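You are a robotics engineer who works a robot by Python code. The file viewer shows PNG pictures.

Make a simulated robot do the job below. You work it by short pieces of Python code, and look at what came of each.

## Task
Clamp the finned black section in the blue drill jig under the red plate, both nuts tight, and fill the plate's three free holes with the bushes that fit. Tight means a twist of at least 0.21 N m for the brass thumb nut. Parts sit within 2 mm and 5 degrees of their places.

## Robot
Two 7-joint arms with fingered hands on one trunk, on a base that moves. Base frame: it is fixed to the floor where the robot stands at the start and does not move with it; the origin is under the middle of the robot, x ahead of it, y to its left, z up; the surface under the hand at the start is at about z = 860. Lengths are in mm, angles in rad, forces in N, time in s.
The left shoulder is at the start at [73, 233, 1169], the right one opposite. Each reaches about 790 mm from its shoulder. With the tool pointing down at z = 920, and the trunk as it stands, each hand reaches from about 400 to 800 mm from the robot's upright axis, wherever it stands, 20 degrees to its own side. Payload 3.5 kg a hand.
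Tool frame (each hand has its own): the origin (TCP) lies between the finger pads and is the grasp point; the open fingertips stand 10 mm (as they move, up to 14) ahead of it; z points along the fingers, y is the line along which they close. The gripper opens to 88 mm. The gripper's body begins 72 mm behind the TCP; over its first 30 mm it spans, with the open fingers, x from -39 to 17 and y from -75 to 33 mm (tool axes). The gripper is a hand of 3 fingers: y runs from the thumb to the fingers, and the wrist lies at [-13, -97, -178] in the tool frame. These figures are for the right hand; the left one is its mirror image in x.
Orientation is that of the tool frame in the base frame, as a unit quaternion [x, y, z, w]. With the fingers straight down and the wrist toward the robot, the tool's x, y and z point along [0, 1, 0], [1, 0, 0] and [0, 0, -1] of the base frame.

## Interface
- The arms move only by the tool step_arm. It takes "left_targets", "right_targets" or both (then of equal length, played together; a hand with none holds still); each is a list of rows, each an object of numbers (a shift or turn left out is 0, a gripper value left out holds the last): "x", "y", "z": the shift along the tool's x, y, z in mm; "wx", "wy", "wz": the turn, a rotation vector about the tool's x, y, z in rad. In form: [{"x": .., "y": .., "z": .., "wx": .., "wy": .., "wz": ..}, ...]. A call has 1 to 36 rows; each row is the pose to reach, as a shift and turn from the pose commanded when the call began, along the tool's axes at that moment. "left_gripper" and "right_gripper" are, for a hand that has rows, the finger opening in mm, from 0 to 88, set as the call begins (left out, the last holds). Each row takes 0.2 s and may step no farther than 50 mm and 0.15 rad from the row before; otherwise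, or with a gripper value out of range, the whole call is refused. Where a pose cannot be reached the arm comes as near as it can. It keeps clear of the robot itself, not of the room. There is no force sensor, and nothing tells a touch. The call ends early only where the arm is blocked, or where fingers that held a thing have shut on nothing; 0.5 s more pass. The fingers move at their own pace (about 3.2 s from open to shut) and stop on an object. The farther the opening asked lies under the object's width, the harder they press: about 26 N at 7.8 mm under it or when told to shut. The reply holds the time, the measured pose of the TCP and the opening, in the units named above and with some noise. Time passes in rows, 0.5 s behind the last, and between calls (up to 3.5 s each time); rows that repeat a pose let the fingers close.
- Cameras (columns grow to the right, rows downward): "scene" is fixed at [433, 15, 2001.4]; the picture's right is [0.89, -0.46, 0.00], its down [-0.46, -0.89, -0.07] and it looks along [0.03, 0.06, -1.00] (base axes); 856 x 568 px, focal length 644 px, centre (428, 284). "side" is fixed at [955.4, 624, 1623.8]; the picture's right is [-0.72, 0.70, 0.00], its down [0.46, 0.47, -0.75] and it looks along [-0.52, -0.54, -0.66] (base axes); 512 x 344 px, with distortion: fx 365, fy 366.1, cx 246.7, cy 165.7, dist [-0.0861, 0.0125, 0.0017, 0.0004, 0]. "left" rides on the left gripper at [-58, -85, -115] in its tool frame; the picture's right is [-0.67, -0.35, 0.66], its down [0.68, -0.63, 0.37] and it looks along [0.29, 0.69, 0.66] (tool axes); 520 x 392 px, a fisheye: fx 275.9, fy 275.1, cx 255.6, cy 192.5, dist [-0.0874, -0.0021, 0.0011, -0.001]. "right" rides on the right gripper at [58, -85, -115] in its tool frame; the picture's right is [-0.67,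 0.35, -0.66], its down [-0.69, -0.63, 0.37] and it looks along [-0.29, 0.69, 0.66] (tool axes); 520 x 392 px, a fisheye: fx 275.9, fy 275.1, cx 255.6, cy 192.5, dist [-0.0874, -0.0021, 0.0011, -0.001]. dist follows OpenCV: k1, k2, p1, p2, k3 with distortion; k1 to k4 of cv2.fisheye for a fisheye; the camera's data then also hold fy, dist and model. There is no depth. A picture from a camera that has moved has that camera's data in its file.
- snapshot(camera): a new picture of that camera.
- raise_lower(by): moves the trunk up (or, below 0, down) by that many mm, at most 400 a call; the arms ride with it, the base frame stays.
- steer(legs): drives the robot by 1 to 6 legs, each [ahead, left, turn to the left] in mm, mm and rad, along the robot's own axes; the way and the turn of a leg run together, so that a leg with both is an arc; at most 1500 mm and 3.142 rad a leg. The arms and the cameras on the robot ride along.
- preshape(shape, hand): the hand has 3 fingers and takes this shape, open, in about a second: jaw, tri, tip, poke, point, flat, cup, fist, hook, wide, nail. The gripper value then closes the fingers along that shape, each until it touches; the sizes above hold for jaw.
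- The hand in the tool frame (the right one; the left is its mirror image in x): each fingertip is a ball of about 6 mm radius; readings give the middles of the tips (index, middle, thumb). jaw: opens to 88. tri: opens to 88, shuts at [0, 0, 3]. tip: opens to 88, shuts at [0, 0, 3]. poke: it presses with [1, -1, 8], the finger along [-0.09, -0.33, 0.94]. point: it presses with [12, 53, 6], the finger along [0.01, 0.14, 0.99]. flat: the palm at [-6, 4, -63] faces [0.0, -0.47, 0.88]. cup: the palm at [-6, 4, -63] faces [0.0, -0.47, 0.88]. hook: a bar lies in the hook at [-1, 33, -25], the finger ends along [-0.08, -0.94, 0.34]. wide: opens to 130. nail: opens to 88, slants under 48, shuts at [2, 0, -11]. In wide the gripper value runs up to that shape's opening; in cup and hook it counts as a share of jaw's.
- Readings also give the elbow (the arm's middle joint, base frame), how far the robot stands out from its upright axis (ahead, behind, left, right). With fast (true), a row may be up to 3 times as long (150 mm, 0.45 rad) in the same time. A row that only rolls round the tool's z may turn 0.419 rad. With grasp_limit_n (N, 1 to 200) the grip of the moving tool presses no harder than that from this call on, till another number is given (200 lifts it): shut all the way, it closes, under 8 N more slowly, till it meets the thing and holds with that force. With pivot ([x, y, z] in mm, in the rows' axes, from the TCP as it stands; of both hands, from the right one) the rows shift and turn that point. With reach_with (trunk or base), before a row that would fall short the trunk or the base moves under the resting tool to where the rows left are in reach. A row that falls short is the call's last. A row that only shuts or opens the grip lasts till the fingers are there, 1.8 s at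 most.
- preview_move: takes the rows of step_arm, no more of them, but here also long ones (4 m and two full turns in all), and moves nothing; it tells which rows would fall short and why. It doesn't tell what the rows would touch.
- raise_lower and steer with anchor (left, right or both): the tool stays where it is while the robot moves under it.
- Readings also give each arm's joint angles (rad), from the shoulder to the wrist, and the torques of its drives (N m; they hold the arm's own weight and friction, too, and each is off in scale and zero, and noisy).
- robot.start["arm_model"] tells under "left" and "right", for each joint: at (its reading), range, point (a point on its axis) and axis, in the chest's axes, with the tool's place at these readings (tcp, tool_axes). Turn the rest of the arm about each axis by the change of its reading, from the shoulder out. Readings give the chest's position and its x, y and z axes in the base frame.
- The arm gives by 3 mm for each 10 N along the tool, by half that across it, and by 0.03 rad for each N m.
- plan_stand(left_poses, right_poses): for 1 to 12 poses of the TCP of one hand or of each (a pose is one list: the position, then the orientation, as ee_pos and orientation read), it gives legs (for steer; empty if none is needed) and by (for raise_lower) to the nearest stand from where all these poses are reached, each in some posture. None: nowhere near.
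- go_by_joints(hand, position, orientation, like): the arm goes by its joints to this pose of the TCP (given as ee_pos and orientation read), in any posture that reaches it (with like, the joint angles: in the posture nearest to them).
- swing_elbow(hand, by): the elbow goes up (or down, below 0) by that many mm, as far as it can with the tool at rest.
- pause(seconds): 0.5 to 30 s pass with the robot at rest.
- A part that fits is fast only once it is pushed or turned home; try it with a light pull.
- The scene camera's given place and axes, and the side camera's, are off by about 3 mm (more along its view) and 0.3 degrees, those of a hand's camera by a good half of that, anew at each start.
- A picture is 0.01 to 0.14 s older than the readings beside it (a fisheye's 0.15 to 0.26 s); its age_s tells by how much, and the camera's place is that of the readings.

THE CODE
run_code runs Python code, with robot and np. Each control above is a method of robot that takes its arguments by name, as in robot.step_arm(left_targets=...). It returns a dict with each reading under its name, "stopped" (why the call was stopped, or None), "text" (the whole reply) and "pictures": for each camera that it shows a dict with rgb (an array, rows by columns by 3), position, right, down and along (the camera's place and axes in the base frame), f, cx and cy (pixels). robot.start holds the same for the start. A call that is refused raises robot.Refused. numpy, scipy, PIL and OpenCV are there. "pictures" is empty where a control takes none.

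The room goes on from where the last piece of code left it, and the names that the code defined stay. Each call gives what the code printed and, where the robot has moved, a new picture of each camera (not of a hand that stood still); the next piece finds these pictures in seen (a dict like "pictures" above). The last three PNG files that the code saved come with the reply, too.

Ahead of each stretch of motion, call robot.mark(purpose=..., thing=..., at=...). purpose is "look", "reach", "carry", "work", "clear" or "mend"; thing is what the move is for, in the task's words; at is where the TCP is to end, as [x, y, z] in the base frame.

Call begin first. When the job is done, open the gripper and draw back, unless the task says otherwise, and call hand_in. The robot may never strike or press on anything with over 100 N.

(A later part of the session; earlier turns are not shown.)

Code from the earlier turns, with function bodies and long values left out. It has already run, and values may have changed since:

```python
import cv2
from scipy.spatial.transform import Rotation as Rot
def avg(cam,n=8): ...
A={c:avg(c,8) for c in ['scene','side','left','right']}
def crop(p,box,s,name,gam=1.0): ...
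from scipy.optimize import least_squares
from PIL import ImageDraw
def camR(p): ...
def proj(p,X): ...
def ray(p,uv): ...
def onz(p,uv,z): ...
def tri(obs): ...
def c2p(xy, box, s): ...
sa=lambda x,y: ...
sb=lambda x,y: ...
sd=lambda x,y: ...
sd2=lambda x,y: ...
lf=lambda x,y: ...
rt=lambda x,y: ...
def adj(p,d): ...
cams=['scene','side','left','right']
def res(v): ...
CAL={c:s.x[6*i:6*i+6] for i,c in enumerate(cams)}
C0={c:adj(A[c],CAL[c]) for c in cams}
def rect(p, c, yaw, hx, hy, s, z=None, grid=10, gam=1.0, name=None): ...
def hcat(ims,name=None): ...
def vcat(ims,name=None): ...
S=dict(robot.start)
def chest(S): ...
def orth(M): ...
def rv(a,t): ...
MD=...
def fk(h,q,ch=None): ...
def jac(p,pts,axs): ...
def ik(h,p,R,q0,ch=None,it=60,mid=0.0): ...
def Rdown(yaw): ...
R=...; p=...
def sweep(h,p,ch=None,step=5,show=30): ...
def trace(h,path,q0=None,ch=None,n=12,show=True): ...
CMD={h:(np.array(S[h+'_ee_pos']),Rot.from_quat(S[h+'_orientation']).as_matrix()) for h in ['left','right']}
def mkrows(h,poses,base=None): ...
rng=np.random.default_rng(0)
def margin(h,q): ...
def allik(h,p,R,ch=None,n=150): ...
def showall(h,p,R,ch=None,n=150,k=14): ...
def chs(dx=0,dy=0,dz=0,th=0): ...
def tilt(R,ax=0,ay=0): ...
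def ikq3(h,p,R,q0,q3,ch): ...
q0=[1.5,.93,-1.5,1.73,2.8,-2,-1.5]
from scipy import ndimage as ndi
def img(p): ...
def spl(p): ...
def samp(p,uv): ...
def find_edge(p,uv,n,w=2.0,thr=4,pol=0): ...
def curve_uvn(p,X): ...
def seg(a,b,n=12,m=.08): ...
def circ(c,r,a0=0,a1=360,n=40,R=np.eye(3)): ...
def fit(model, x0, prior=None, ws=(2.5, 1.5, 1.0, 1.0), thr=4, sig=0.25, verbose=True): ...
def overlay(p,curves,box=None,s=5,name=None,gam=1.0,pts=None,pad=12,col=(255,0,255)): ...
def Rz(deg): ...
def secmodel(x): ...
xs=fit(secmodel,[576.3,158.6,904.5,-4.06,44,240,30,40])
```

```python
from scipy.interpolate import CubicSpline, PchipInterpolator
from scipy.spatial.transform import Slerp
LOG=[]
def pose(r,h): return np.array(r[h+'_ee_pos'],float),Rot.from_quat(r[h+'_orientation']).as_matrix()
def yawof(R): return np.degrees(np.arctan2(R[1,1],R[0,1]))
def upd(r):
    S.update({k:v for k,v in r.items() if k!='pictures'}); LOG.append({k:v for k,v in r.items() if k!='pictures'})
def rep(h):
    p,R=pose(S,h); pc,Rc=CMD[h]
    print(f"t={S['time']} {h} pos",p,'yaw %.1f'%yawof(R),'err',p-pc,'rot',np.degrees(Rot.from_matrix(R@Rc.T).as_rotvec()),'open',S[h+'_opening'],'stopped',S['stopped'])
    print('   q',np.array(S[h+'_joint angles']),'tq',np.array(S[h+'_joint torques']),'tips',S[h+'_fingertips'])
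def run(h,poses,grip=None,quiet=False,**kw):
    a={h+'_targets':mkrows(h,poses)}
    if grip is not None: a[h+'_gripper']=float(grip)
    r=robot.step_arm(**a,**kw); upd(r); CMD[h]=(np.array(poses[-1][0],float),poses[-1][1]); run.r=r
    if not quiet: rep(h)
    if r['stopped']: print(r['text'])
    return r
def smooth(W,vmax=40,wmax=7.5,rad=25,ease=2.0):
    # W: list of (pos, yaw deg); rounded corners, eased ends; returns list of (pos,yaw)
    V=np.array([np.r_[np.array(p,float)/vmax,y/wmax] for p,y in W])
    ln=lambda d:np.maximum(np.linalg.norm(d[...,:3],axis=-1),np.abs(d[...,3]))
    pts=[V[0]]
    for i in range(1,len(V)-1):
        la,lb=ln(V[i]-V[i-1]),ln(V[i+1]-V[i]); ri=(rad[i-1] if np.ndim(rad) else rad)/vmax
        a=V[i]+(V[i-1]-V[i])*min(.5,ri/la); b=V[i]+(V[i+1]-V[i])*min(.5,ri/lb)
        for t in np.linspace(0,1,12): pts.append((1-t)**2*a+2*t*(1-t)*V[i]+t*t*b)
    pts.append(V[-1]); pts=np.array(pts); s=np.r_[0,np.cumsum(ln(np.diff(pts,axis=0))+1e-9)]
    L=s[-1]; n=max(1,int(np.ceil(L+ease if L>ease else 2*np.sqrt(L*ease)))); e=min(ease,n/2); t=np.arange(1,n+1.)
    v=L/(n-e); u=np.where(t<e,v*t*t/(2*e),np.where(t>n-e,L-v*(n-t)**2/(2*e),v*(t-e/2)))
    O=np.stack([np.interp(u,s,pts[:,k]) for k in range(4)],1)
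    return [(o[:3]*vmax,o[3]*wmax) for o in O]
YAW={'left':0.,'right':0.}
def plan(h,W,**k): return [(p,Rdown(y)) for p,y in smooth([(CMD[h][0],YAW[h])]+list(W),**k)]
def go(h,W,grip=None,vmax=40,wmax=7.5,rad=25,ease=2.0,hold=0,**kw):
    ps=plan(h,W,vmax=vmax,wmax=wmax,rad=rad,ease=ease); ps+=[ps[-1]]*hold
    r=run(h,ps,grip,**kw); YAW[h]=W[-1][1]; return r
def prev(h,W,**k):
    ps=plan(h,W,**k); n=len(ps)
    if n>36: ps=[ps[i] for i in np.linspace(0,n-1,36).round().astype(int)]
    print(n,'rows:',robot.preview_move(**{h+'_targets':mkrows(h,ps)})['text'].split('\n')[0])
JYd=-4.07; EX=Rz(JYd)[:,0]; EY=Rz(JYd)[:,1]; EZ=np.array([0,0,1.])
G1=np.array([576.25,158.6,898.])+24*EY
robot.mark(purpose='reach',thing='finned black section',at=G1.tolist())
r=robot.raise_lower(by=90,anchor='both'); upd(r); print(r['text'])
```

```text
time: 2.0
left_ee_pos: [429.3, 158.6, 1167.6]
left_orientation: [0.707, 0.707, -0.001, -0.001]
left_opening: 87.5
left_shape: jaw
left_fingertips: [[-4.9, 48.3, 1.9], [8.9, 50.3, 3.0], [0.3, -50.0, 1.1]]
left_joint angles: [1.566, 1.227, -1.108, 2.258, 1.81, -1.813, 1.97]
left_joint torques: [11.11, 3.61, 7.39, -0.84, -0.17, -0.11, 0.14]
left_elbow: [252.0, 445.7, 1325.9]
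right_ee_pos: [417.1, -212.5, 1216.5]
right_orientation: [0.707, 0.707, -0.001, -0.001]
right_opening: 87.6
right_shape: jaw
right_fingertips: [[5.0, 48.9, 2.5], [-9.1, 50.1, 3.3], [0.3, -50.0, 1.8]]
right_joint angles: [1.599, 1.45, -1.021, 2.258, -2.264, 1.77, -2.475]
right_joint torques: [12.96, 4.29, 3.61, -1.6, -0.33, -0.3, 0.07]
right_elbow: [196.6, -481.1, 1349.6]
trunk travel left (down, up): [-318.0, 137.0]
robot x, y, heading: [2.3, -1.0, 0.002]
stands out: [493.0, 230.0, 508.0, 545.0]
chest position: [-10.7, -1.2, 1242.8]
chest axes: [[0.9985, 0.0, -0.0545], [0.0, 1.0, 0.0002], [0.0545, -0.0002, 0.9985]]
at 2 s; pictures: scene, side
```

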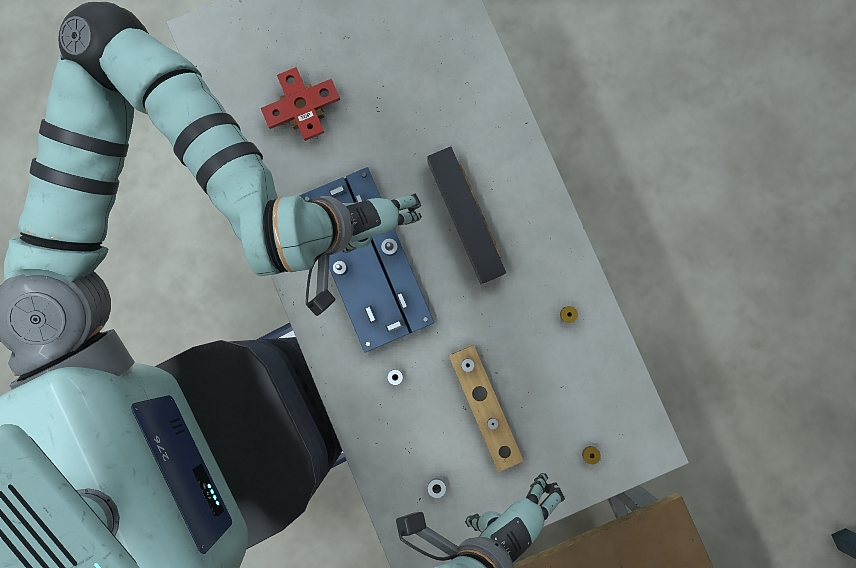

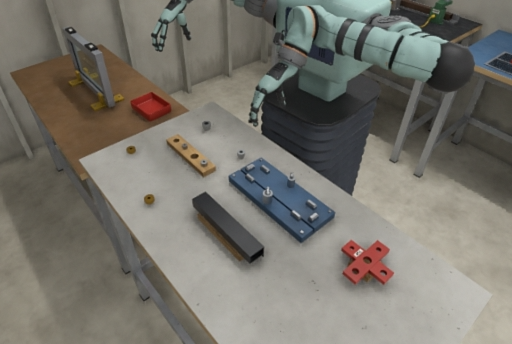

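```python
CMD={'left':(np.array([429.3,158.2,1168.2]),Rdown(0)),'right':(np.array([416.6,-212.4,1216.6]),Rdown(0))}
PL1=np.array([386.3,172.3,903.])-24*EY
W=[(G1+60*EZ,JYd),(G1,JYd),(G1+85*EZ,JYd),(PL1+85*EZ,JYd-180),(PL1,JYd-180)]
prev('left',W)
trace('left',[(CMD['left'][0],0)]+W,n=30)
print(robot.plan_stand(right_poses=[list(p)+list(Rot.from_matrix(Rdown(y)).as_quat()) for p in [(340,176,935),(432,169,935)] for y in (-60,0,60,120)]+[list(p)+list(Rot.from_matrix(Rdown(0)).as_quat()) for p in [(658,-77,870),(579,-310,870)]])['text'])
```

```text
37 rows: left hand would fall short: row 33, 34, 35, 36 (row 33: joint 7 at its end (1 is at the shoulder); short by 5.0 mm and 2.566 rad; another posture of the arm reaches the last pose; with reach_with the robot looks for a place from which the rows are in reach)
[577.95 182.54 958.  ] -4.07 [ 1.14  0.9  -1.21  1.58  1.14 -1.19  1.36] elbow [ 286.45  406.06 1187.15] err 0.0
[577.95 182.54 898.  ] -4.07 [ 1.03  0.81 -1.2   1.48  1.   -1.1   1.33] elbow [ 280.99  394.05 1148.09] err 0.0
[577.95 182.54 983.  ] -4.07 [ 1.13  0.91 -1.12  1.61  1.19 -1.28  1.35] elbow [ 284.68  408.94 1188.24] err 0.0
[384.6  148.36 988.  ] -184.07 [ 1.31  0.77 -1.3   1.57  2.78 -2.24 -1.33] elbow [ 317.34  361.22 1210.1 ] err 0.0
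[384.6  148.36 903.  ] -184.07 [ 1.23  0.68 -1.43  1.44  2.56 -2.03 -1.57] elbow [ 316.24  345.17 1174.66] err 0.0
legs: [[75.0, 150.0, 0.0]]
by: -100.0
at 2 s; pictures: scene, side
```

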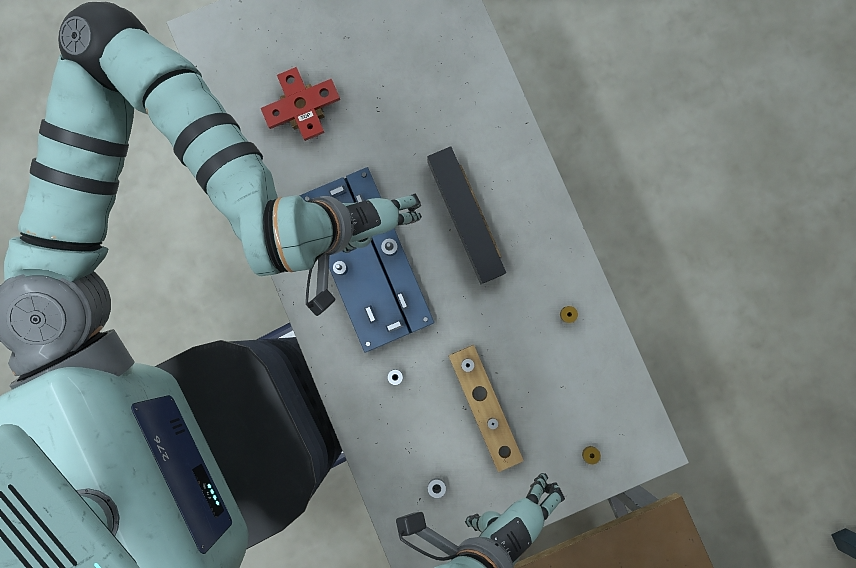

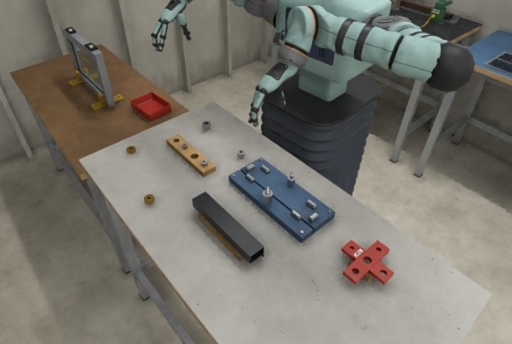

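```python
def mkrows(h,poses,base=None):
    p0,R0=CMD[h] if base is None else base; rows=[]; wl=np.zeros(3)
    for p,R in poses:
        d=R0.T@(np.array(p,float)-p0); w=Rot.from_matrix(R0.T@R).as_rotvec(); n=np.linalg.norm(w)
        if n>1e-6:
            w2=w-2*np.pi*w/n
            if np.linalg.norm(w2-wl)<np.linalg.norm(w-wl): w=w2
        wl=w
        rows.append(dict(zip(['x','y','z','wx','wy','wz'],[float(v) for v in np.r_[d,w]])))
    return rows
prev('left',W)
prev('left',[(G1+60*EZ,JYd),(G1,JYd),(G1+110*EZ,JYd),(PL1+105*EZ,JYd-180),(PL1,JYd-180)])
```

```text
37 rows: every row is in reach
39 rows: every row is in reach
at 2 s; pictures: scene, side
```

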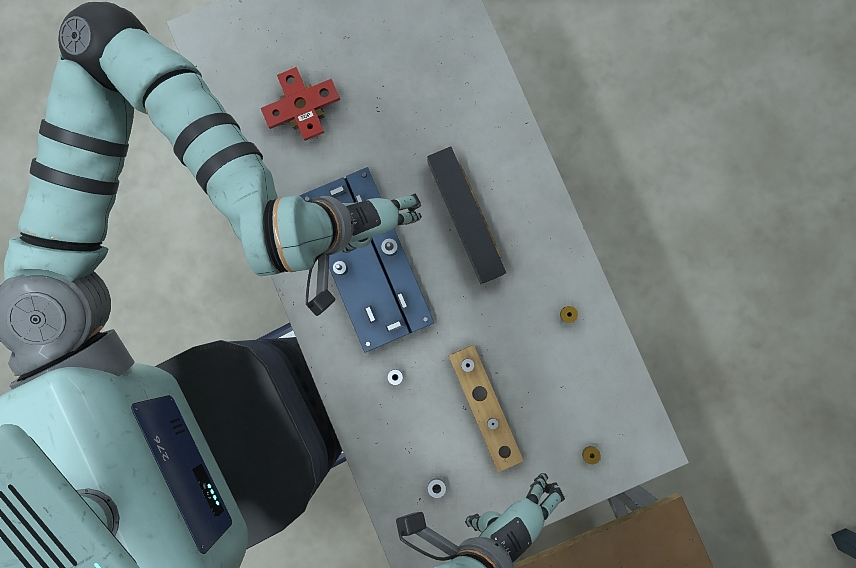

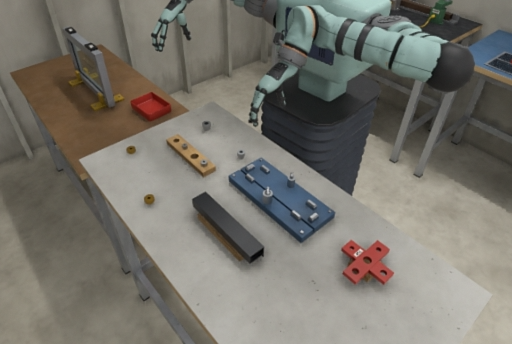

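```python
r=go('left',[(G1+45*EZ,JYd)],grip=64)
print(S['chest position'])
VIEWS={}
def look(tag,h,cs=None,n=4):
    v={c:avg(c,n) for c in (cs or [h,'scene','side'])}
    for c in v: spl(v[c])
    v['pose']=pose(S,h); v['cmd']=CMD[h]; v['h']=h; v['S']=dict(S); VIEWS[tag]=v; return v
v=look('s1','left')
print(v['left']['position'],r['pictures']['left']['position'])
p,R=v['pose']; print(R.T@(v['left']['position']-p), camR(v['left'])@R)
p,R=pose(robot.start,'left'); print(R.T@(A['left']['position']-p), camR(A['left'])@R)
crop(v['left'],(0,0,520,392),3,'a.png',.8)
```

```text
t=4.9 left pos [576.6 181.9 945.8] yaw -3.8 err [-1.35 -0.64  2.8 ] rot [0.01 0.32 0.26] open 64.7 stopped None
   q [ 1.11  0.88 -1.18  1.59  1.12 -1.22  1.37] tq [13.49  5.33  7.87  1.2  -0.09  0.19  0.05] tips [[-4.7, 37.9, 3.1], [8.8, 38.2, 3.5], [-1.0, -38.2, 2.8]]
[-10.5, -1.3, 1242.8]
Traceback (most recent call last):
  File "code13", line 10, in <module>
    print(v['left']['position'],r['pictures']['left']['position'])
                                ~~~~~~~~~~~~~^^^^^^^^
KeyError: 'left'
at 5 s; pictures: scene, left, side
```

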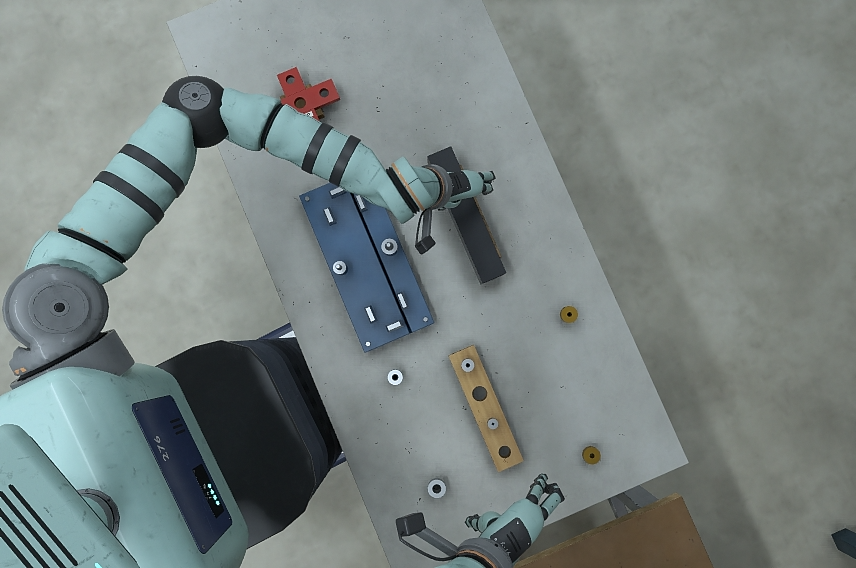

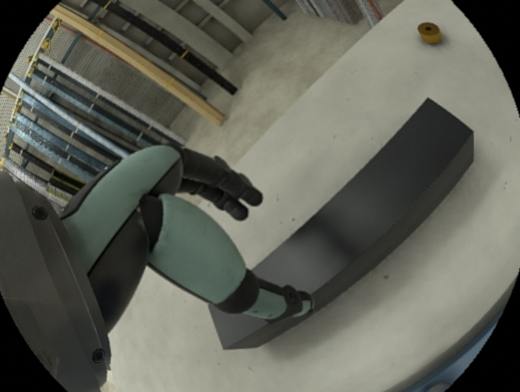

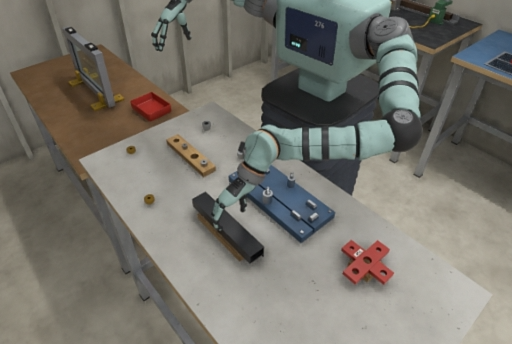

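```python
print(r['text']); print(r['pictures'].keys())
print(v['left']['position'],seen['left']['position'],robot.snapshot(camera='left')['pictures']['left']['position'])
p,R=v['pose']; print(R.T@(v['left']['position']-p)); print(np.round(camR(v['left'])@R,4).tolist())
MOUNT={}
for h in ['left','right']:
    p,R=pose(robot.start,h); MOUNT[h]=(R.T@(A[h]['position']-p), camR(A[h])@R); print(MOUNT[h][0], np.round(MOUNT[h][1],4).tolist())
v=look('s1','left')
def secm(p,edges):
    def m(x):
        cx,cy,zt,yaw,W,L,H,F=x; R=Rz(yaw); T=lambda a,b,c:np.array([cx,cy,zt])+R@[a*W/2,b*L/2,-c]
        return [(p,seg(T(1,-1,0),T(1,.5,0),25)),(p,seg(T(-1,-1,0),T(1,-1,0),8,.2)),(p,seg(T(-1,1,0),T(.5,1,0),8,.2)),(p,seg(T(-1,-1,0),T(-1,.2,0),25)),(p,seg(T(-1,-1,F),T(-1,1,F),25)),(p,seg(T(-1,-1,0),T(-1,-1,F),8,.2)),(p,seg(T(-1,1,0),T(-1,1,F),8,.2))]
    return m
m=secm(v['left'],None)
x=fit(m,xs,prior=[5,5,5,2,1,.01,1,2],ws=(8,4,2,1.5))
overlay(v['left'],[X for p,X in m(x)],s=4,name='a.png',gam=.7)
```

```text
time: 4.9
left_ee_pos: [576.6, 181.9, 945.8]
left_orientation: [0.73, 0.683, -0.002, -0.002]
left_opening: 64.7
left_shape: jaw
left_fingertips: [[-4.7, 37.9, 3.1], [8.8, 38.2, 3.5], [-1.0, -38.2, 2.8]]
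left_joint angles: [1.107, 0.883, -1.176, 1.588, 1.117, -1.215, 1.372]
left_joint torques: [13.49, 5.33, 7.87, 1.2, -0.09, 0.19, 0.05]
left_elbow: [283.1, 406.8, 1175.7]
right_ee_pos: [417.2, -214.2, 1216.4]
right_orientation: [0.707, 0.707, -0.001, -0.001]
right_opening: 87.6
right_shape: jaw
right_fingertips: [[5.0, 48.9, 2.5], [-9.1, 50.1, 3.3], [0.3, -50.0, 1.8]]
right_joint angles: [1.6, 1.452, -1.019, 2.26, -2.262, 1.772, -2.475]
right_joint torques: [12.79, 3.78, 3.43, -1.69, -0.37, -0.42, 0.1]
right_elbow: [196.6, -481.1, 1349.6]
left joints allow a turn about the tool's z of: [1.745, -1.396]
trunk travel left (down, up): [-318.0, 137.0]
robot x, y, heading: [2.3, -1.0, 0.002]
stands out: [637.0, 230.0, 473.0, 545.0]
chest position: [-10.5, -1.3, 1242.8]
chest axes: [[0.9985, 0.0, -0.0546], [0.0, 1.0, 0.0002], [0.0546, -0.0002, 0.9985]]
dict_keys([])
[ 488.2  129.8 1061.1] [ 488.2  129.8 1061.1] [ 488.2  129.8 1061.1]
[ -57.88  -85.39 -114.81]
[[-0.6717, -0.3476, 0.6543], [0.6843, -0.6294, 0.3682], [0.2838, 0.695, 0.6606]]
[ -58.1   -85.83 -115.16] [[-0.6708, -0.3463, 0.6558], [0.6846, -0.6293, 0.3679], [0.2853, 0.6957, 0.6592]]
[  55.37  -84.67 -117.4 ] [[-0.669, 0.3504, -0.6555], [-0.6864, -0.6296, 0.364], [-0.2852, 0.6934, 0.6617]]
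fit [571.1  159.79 908.77  -4.16  44.92 240.69  28.26  41.85] 
 sd [0.05 0.06 0.09 0.02 0.08 0.01 1.   0.23] n 104 med px 0.071
at 5 s; pictures: a.png
```

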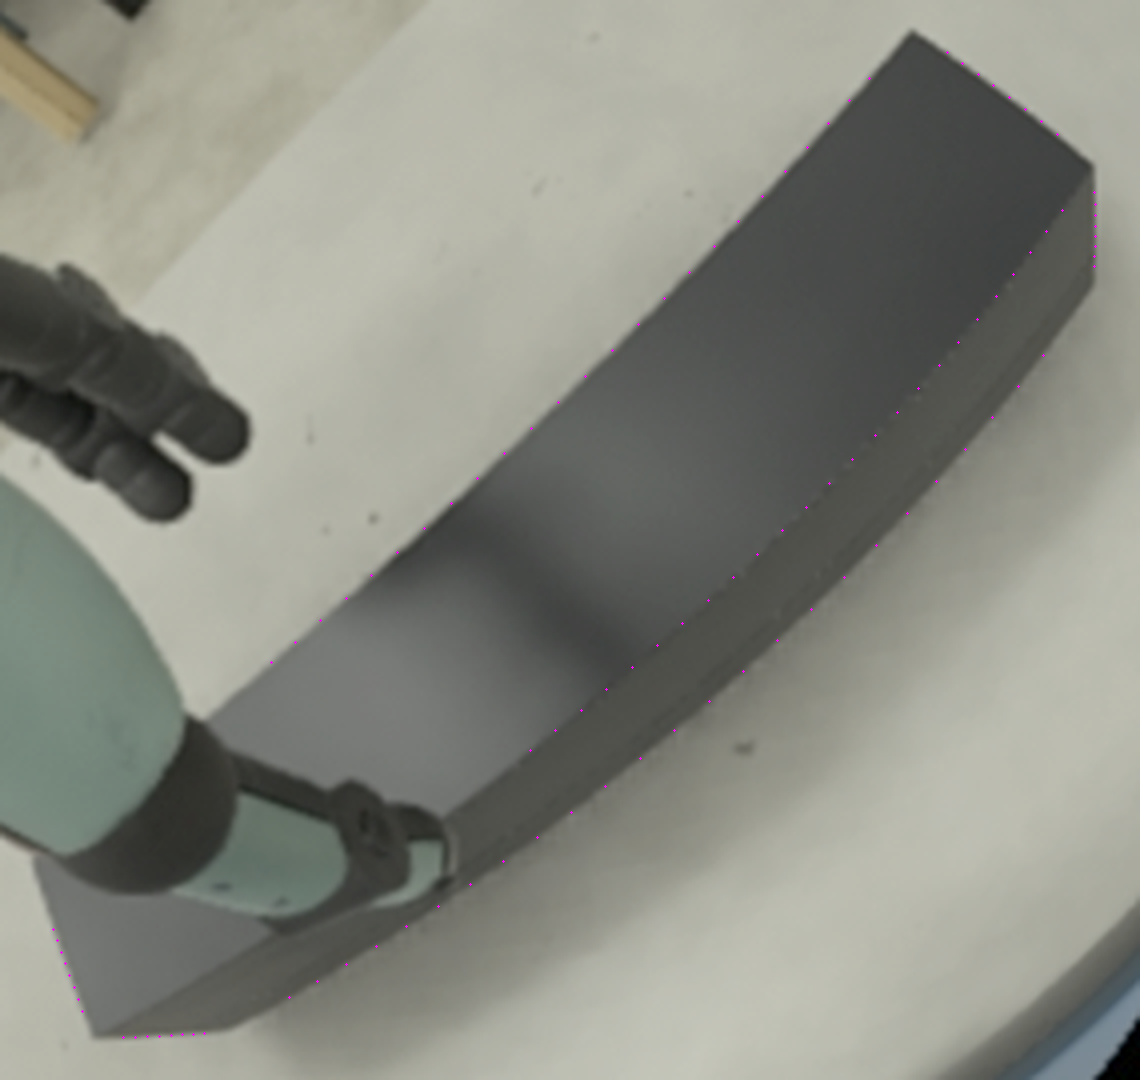

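```python
MP={'left':np.array([-58,-85.3,-115.]),'right':np.array([58,-85.3,-115.])}
ML=orth(np.array([[-0.6712,-0.3470,0.6550],[0.6845,-0.6294,0.3680],[0.2846,0.6953,0.6599]]))
MR=orth(np.diag([-1,1,1.])@ML@np.diag([-1,1,1.])); MRr={'left':ML,'right':MR}; print(MR)
def toolcam(p,h,d=np.zeros(6)):
    q=dict(p); q['position']=MP[h].copy(); q['right'],q['down'],q['along']=MRr[h]; return adj(q,np.array(d))
def sphere(p,c,r,a0=0,a1=360,n=30,axis=None):
    d=np.array(c)-p['position']; D=np.linalg.norm(d); d/=D
    u=np.array(p['right'] if axis is None else axis,float); u=u-d*(u@d); u/=np.linalg.norm(u); w=np.cross(d,u)
    return circ(np.array(c)-d*r*r/D,r*np.sqrt(1-r*r/D/D),a0,a1,n,np.array([u,w,d]).T)
ims=[]
for p,h,tips in [(A['left'],'left',robot.start['left_fingertips']),(v['left'],'left',S['left_fingertips']),(A['right'],'right',robot.start['right_fingertips'])]:
    q=toolcam(p,h)
    ims.append(vcat([overlay(q,[sphere(q,t,6) for t in tips[:2]],s=8,gam=.7,pad=18),overlay(q,[sphere(q,tips[2],6)],s=8,gam=.7,pad=22)]))
hcat(ims,'a.png')
p,R=v['pose']; ims=[]
for c in ['scene','side']:
    q=adj(v[c],CAL[c]); ims.append(overlay(q,[sphere(q,p+R@t,6,n=16) for t in S['left_fingertips']]+[sphere(q,v['left']['position'],3,n=10)],s=8,gam=.7,pad=14))
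p,R=pose(S,'right')
for c in ['scene','side']:
    q=adj(v[c],CAL[c]); ims.append(overlay(q,[sphere(q,p+R@t,6,n=16) for t in S['right_fingertips']],s=8,gam=.7,pad=14))
vcat([hcat(ims[:2]),hcat(ims[2:])],'b.png')
```

```text
[[-0.67  0.35 -0.66]
 [-0.68 -0.63  0.37]
 [-0.28  0.7   0.66]]
at 5 s; pictures: a.png, b.png
```

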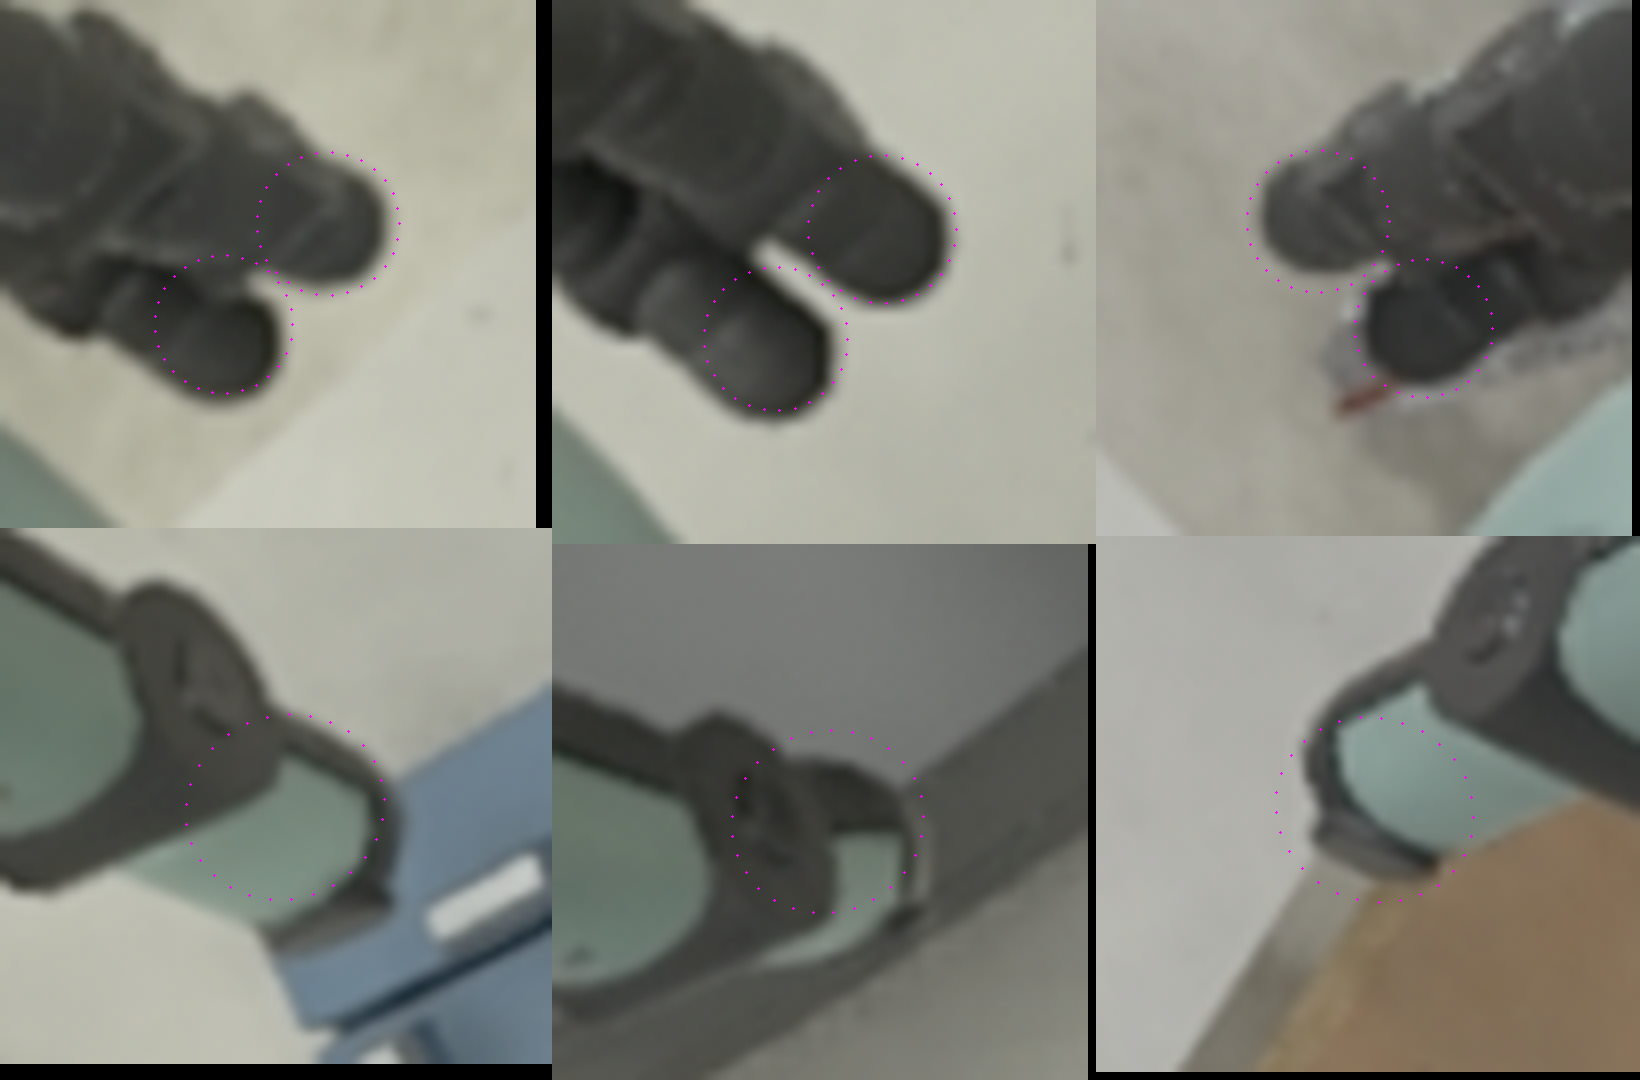

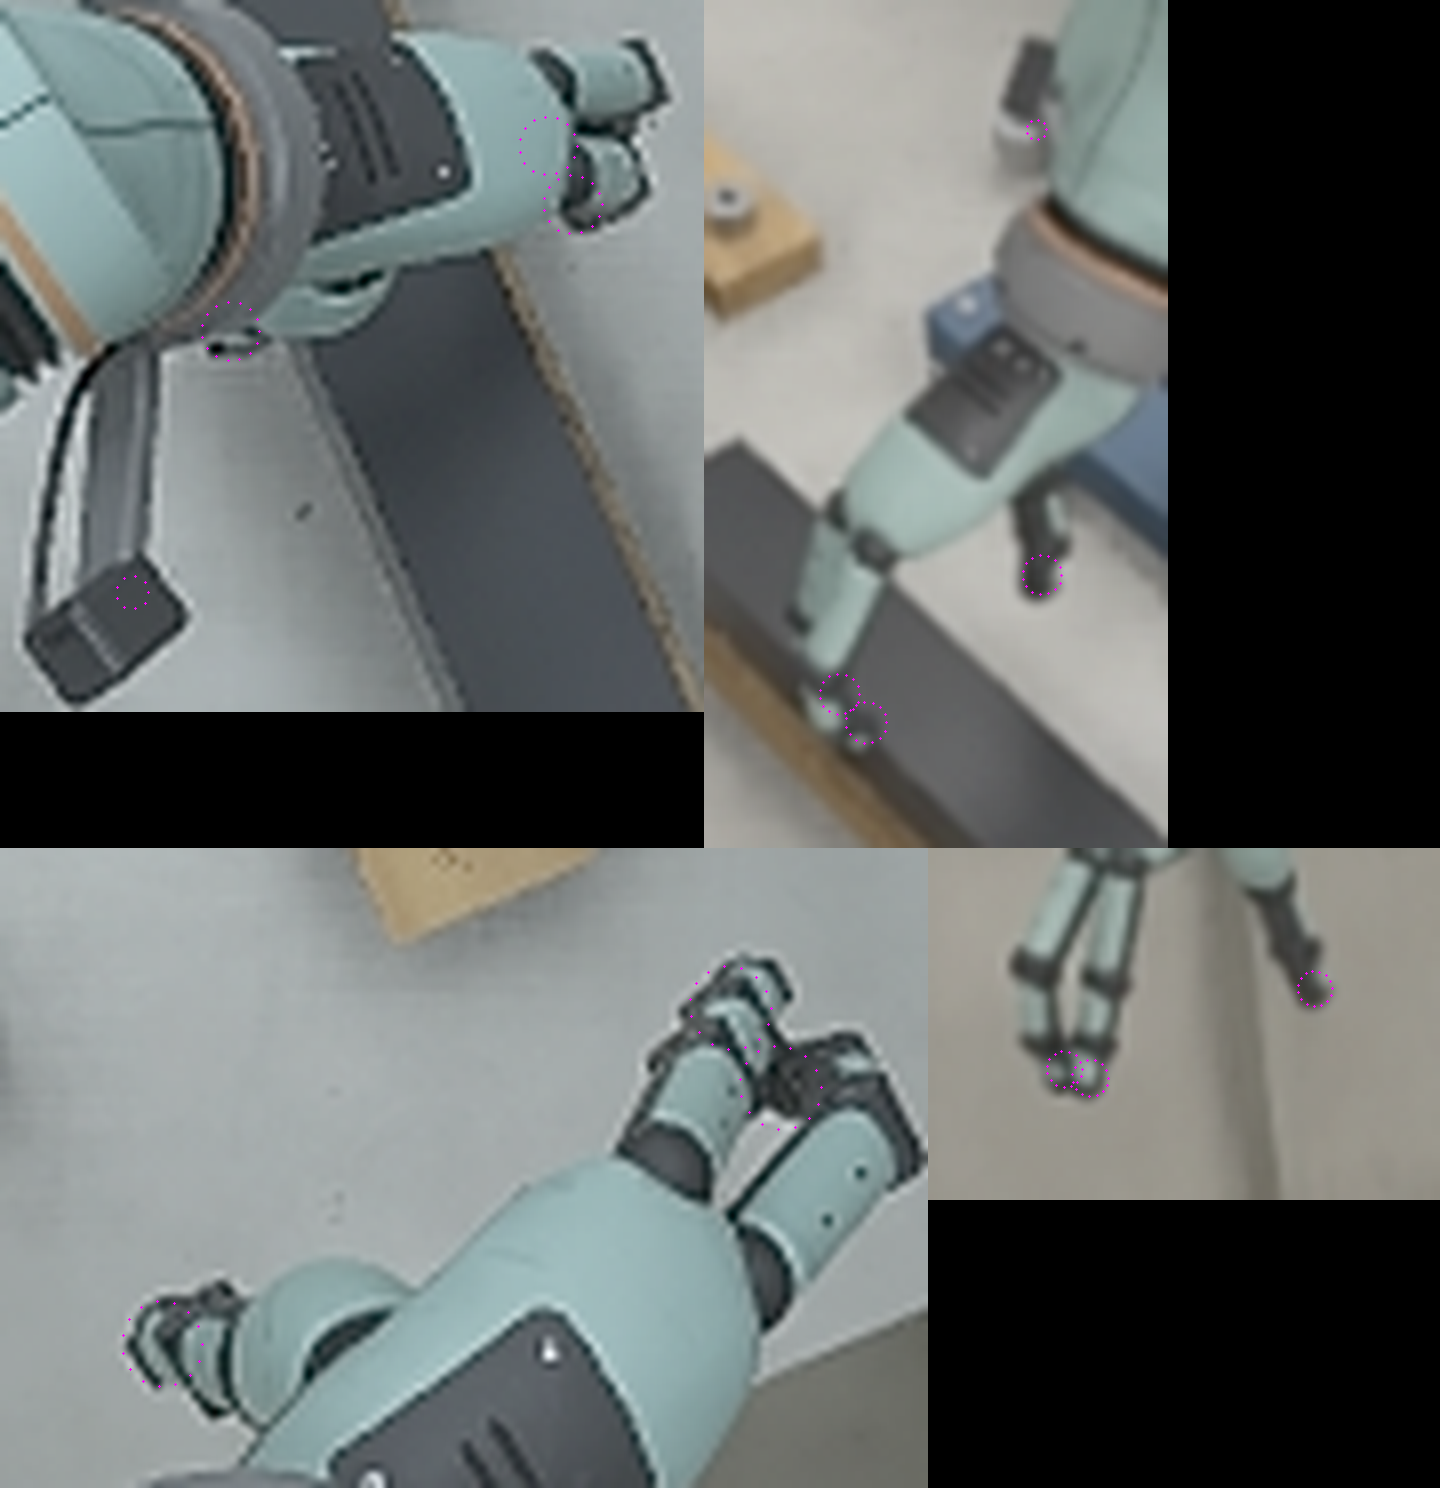

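```python
G1=np.array([573.2,160.3,899.])+23*EY
robot.mark(purpose='reach',thing='finned black section',at=G1.tolist())
r=go('left',[(G1,JYd)],vmax=25)
r=run('left',[CMD['left']],grip=0)
v=look('s2','left')
def campose(p,h):
    R=camR(p).T@MRr[h]; return p['position']-R@MP[h],R
print(campose(v['left'],'left')[0]-CMD['left'][0]); print(robot.snapshot(camera='right')['pictures']['right']['position'],S['right_ee_pos'])
crop(v['left'],(130,80,520,392),3.5,'a.png',.7)
```

```text
t=6.1 left pos [571.7 181.2 901.4] yaw -3.7 err [-3.13 -2.04  2.4 ] rot [-0.15  0.33  0.34] open 64.7 stopped None
   q [ 1.04  0.83 -1.19  1.52  1.01 -1.14  1.36] tq [13.    5.61  7.66  1.71 -0.2   0.22  0.09] tips [[-4.7, 37.9, 3.1], [8.8, 38.2, 3.5], [-1.0, -38.2, 2.8]]
t=8.0 left pos [571.6 181.4 901.4] yaw -3.7 err [-3.23 -1.84  2.4 ] rot [-0.15  0.33  0.34] open 33.2 stopped None
   q [ 1.04  0.83 -1.19  1.52  1.01 -1.14  1.36] tq [14.03  4.83  7.91  1.81 -0.22  0.12  0.11] tips [[-5.0, 24.4, 2.5], [10.7, 23.9, 3.0], [-0.4, -27.3, 3.6]]
[-2.45 -0.02  3.09]
[ 331.5 -156.  1333.7] [417.3, -214.1, 1216.5]
at 8 s; pictures: scene, left, side, a.png
```

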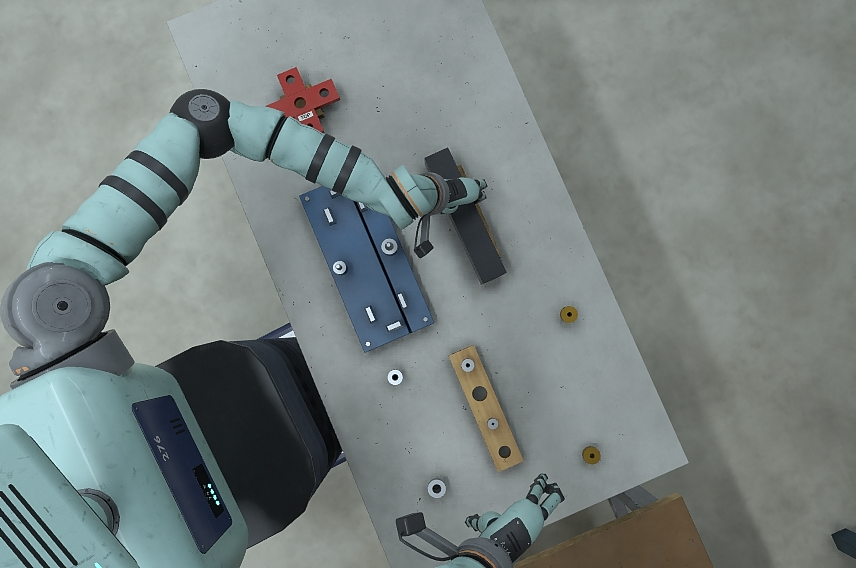

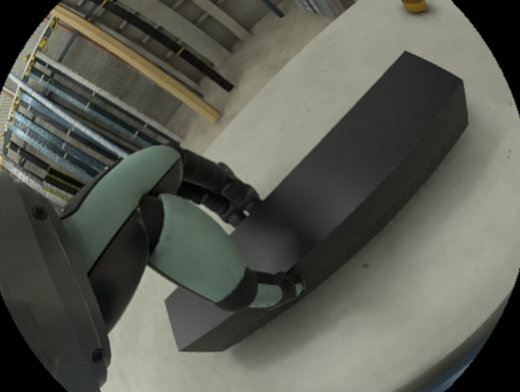

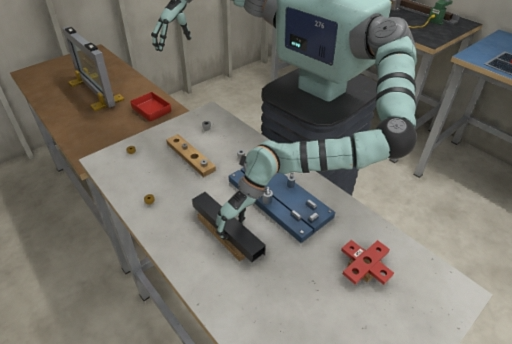

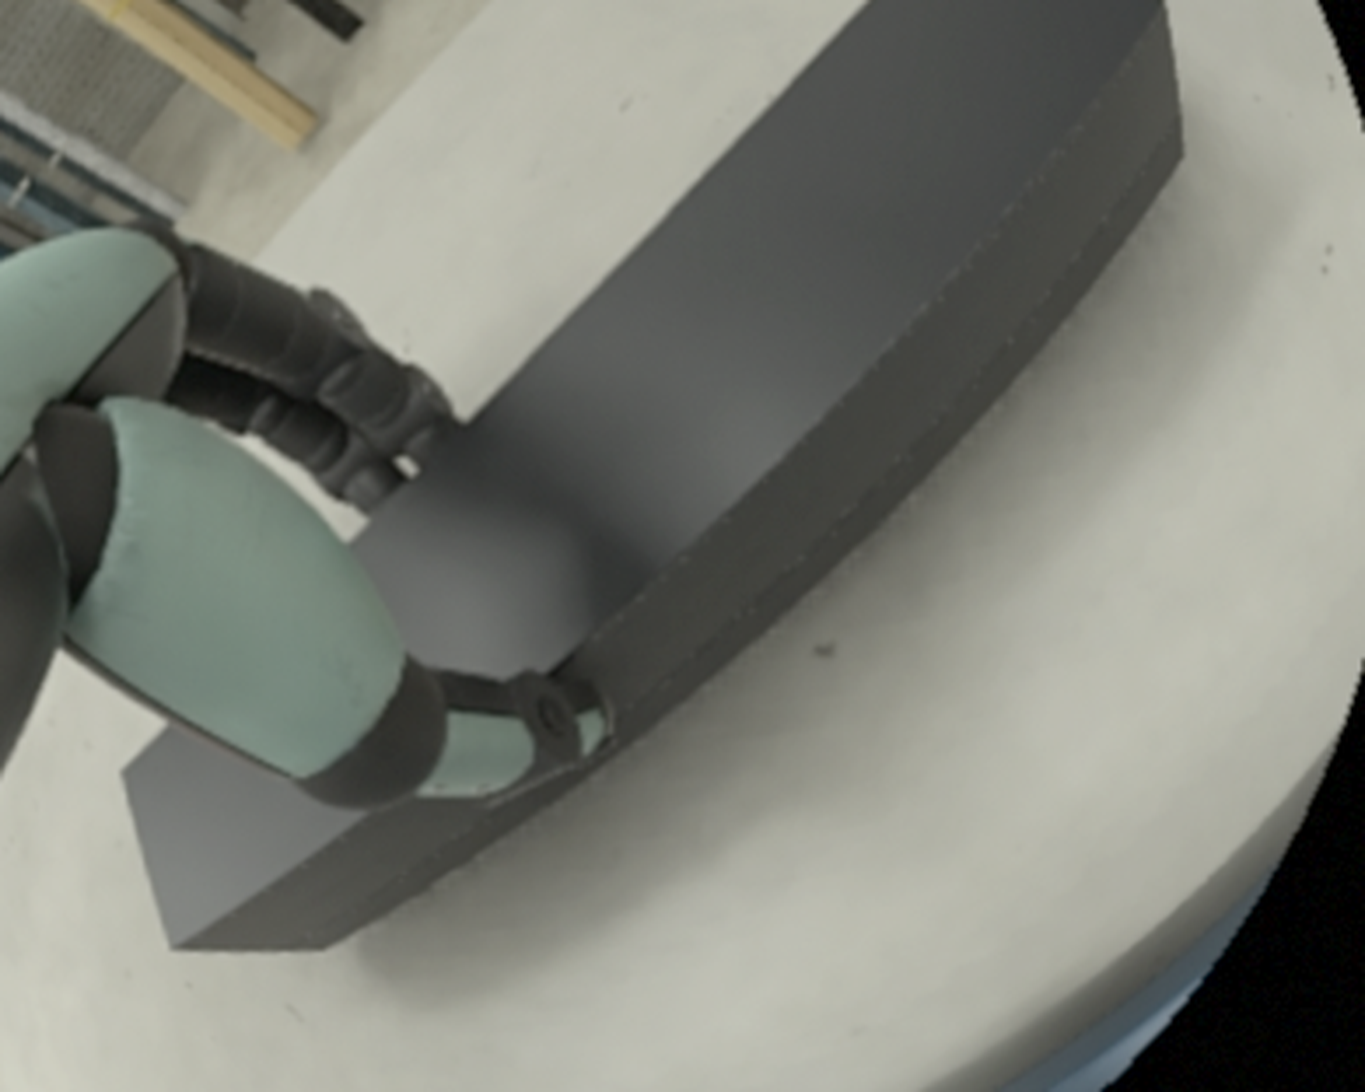

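```python
SW,SL,SH,SF=44.9,240.5,30.,41.8
def thumbmask(p,poly):
    m=np.ones(p['rgb'].shape[:2],np.uint8); cv2.fillPoly(m,[np.array(poly,np.int32)],0)
    yy,xx=np.mgrid[:m.shape[0],:m.shape[1]]; m[np.hypot(xx-p['cx'],yy-p['cy'])>268]=0
    p['mask']=m.astype(bool)
def handcam(p,h,d=None):
    # camera placed as if the tool stood at the origin, yaw 0, pointing down
    q=toolcam(p,h,HC[h] if d is None else d); R=Rdown(0)
    q['position']=R@q['position']
    for k in ['right','down','along']: q[k]=R@q[k]
    return q
HC={'left':np.zeros(6),'right':np.zeros(6)}
def RV(w): return Rot.from_rotvec(np.radians(w)).as_matrix()
def sec6(p):
    def m(x):
        R=RV(x[3:6]); T=lambda a,b,c:x[:3]+R@[a*SW/2,b*SL/2,-c]; F=SF
        return [(p,seg(T(1,-1,0),T(1,1,0),40,.02)),(p,seg(T(-1,-1,0),T(1,-1,0),10,.15)),(p,seg(T(-1,1,0),T(1,1,0),10,.15)),(p,seg(T(-1,-1,0),T(-1,1,0),40,.02)),(p,seg(T(-1,-1,F),T(-1,1,F),40,.02)),(p,seg(T(-1,-1,0),T(-1,-1,F),10,.15)),(p,seg(T(-1,1,0),T(-1,1,F),10,.15))]
    return m
HPOLY=[(0,150),(150,135),(215,152),(268,200),(240,235),(255,265),(300,268),(312,292),(280,312),(225,318),(150,280),(110,392),(0,392)]
def secinhand(v,x0,ws=(10,5,2.5,1.5)):
    q=handcam(v['left'],'left'); thumbmask(q,HPOLY); m=sec6(q); x=fit(m,x0,ws=ws,thr=3)
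    overlay(q,[X for p,X in m(x)],s=3,name='a.png',gam=.7); return x
x2=secinhand(v,[-1,-22,7,0,0,1.5])
robot.mark(purpose='carry',thing='finned black section',at=PL1.tolist())
r=go('left',[(G1+45*EZ,JYd)],vmax=15)
v=look('s3','left'); x3=secinhand(v,x2)
```

```text
fit [ -2.67 -22.41   7.17   0.12  -0.58   1.4 ] 
 sd [0.05 0.15 0.05 0.07 0.07 0.04] n 125 med px 0.085
t=9.5 left pos [573.6 181.  946.1] yaw -3.7 err [-1.23 -2.24  2.1 ] rot [-0.07  0.41  0.34] open 32.9 stopped None
   q [ 1.11  0.89 -1.19  1.6   1.11 -1.22  1.38] tq [14.61  5.73  8.75  1.78 -0.18  0.18  0.16] tips [[-6.4, 23.7, 2.9], [10.7, 23.9, 3.0], [0.0, -26.8, 3.0]]
fit [ -2.94 -23.34   5.27   4.37  -0.94   1.08] 
 sd [0.04 0.17 0.06 0.08 0.07 0.04] n 123 med px 0.094
at 10 s; pictures: scene, left, side, a.png
```

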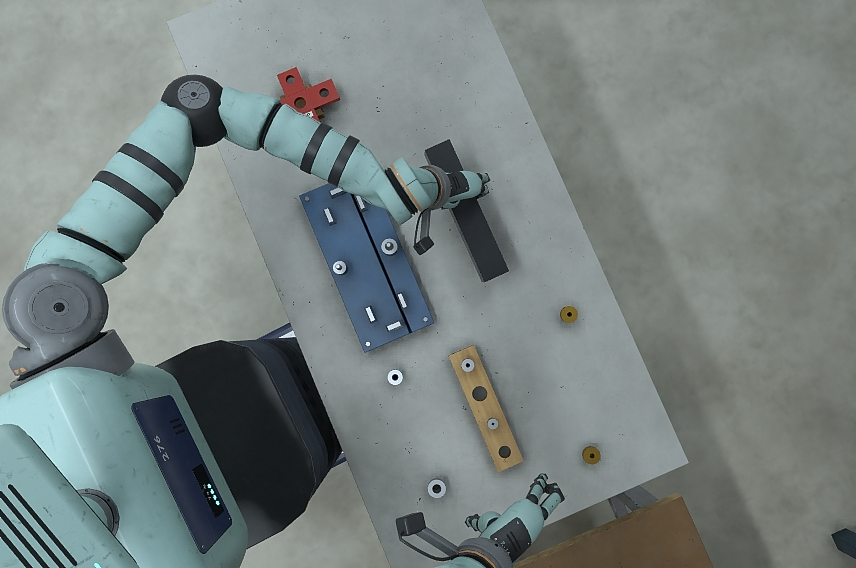

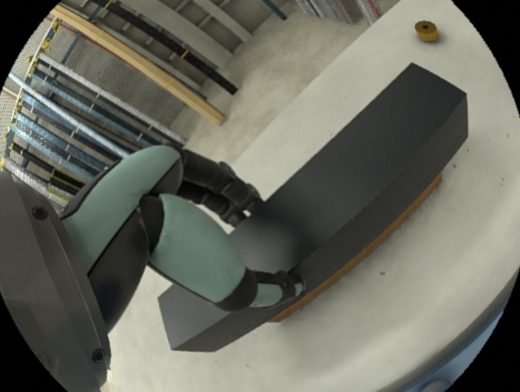

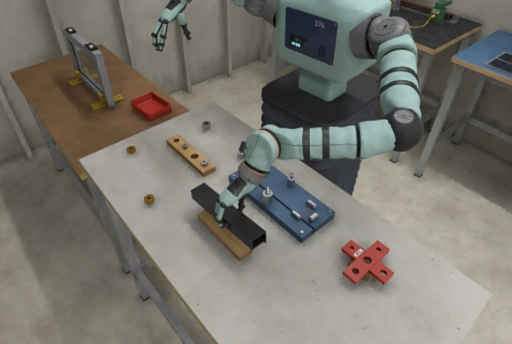

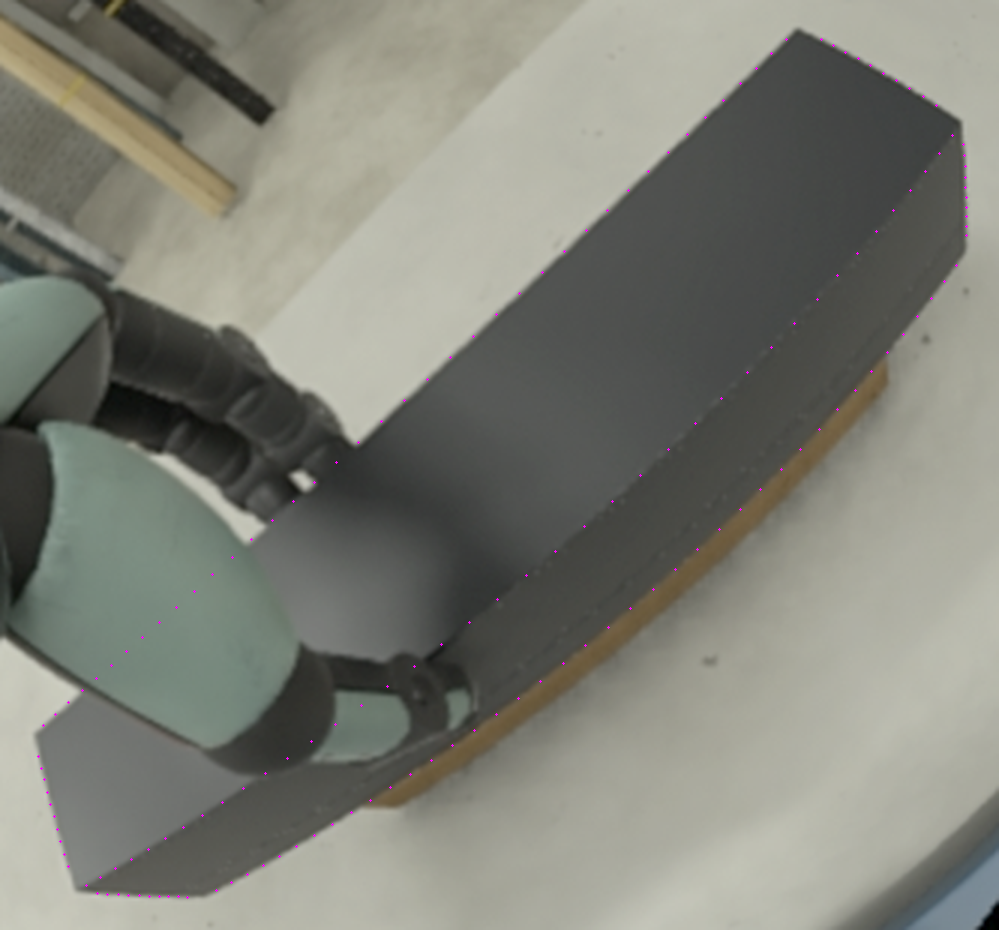

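```python
Rs=RV(x3[3:6]); Q=Rz(JYd-180)@Rs.T
tgt=np.array([385.,173.5,975.])-Q@x3[:3]
W=[(np.r_[G1[:2]+[-25,-4],1008],JYd-22),(np.r_[tgt[:2],1008],JYd-180),(tgt,JYd-180)]
ps=plan('left',W,vmax=25,wmax=7.0,rad=[40,18])
corr=Rot.from_matrix(Rdown(JYd-180).T@Q@Rdown(0)).as_rotvec()
n=len(ps); ps=[(p,R@Rot.from_rotvec(corr*min(1,(i+1)/8)).as_matrix()) for i,(p,R) in enumerate(ps)]
print(n,tgt,[ (p.round(0).tolist(),round(yawof(R))) for p,R in ps[-7:]])
t=robot.preview_move(left_targets=mkrows('left',ps))['text']; print(t)
if t.startswith('every'):
    robot.mark(purpose='carry',thing='finned black section',at=[float(tgt[0]),float(tgt[1]),904.])
    r=run('left',ps); YAW['left']=JYd-180
    v=look('s4','left'); x4=secinhand(v,x3)
    print(campose(v['left'],'left')[0]-CMD['left'][0])
    crop(v['scene'],(270,140,470,370),5,'b.png',.8)
```

```text
29 [380.11 150.98 967.92] [([408.0, 156.0, 1008.0], -159), ([401.0, 154.0, 1008.0], -166), ([393.0, 153.0, 1008.0], -173), ([386.0, 152.0, 1008.0], -180), ([380.0, 151.0, 993.0], 175), ([380.0, 151.0, 974.0], 175), ([380.0, 151.0, 968.0], 175)]
every row is in reach
left fingertips at the last pose, as now bent (base frame): [[355.0, 158.0, 967.0], [354.0, 143.0, 966.0], [405.0, 148.0, 967.0]]
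t=15.8 left pos [378.7 149.6 971.7] yaw 174.8 err [-1.41 -1.38  3.78] rot [-0.45 -0.02 -0.04] open 32.2 stopped None
   q [ 1.24  0.73 -1.25  1.6   2.73 -2.32 -1.2 ] tq [13.85  3.67  7.97  1.21  0.37  0.18  0.15] tips [[-6.4, 23.7, 2.9], [9.6, 24.4, 2.8], [0.0, -26.8, 3.0]]
fit [ -3.32 -23.47   5.25   4.31  -0.75   0.18] 
 sd [0.04 0.17 0.06 0.08 0.06 0.05] n 121 med px 0.083
[-2.06 -1.06  4.62]
at 16 s; pictures: scene, left, side, a.png, b.png
```

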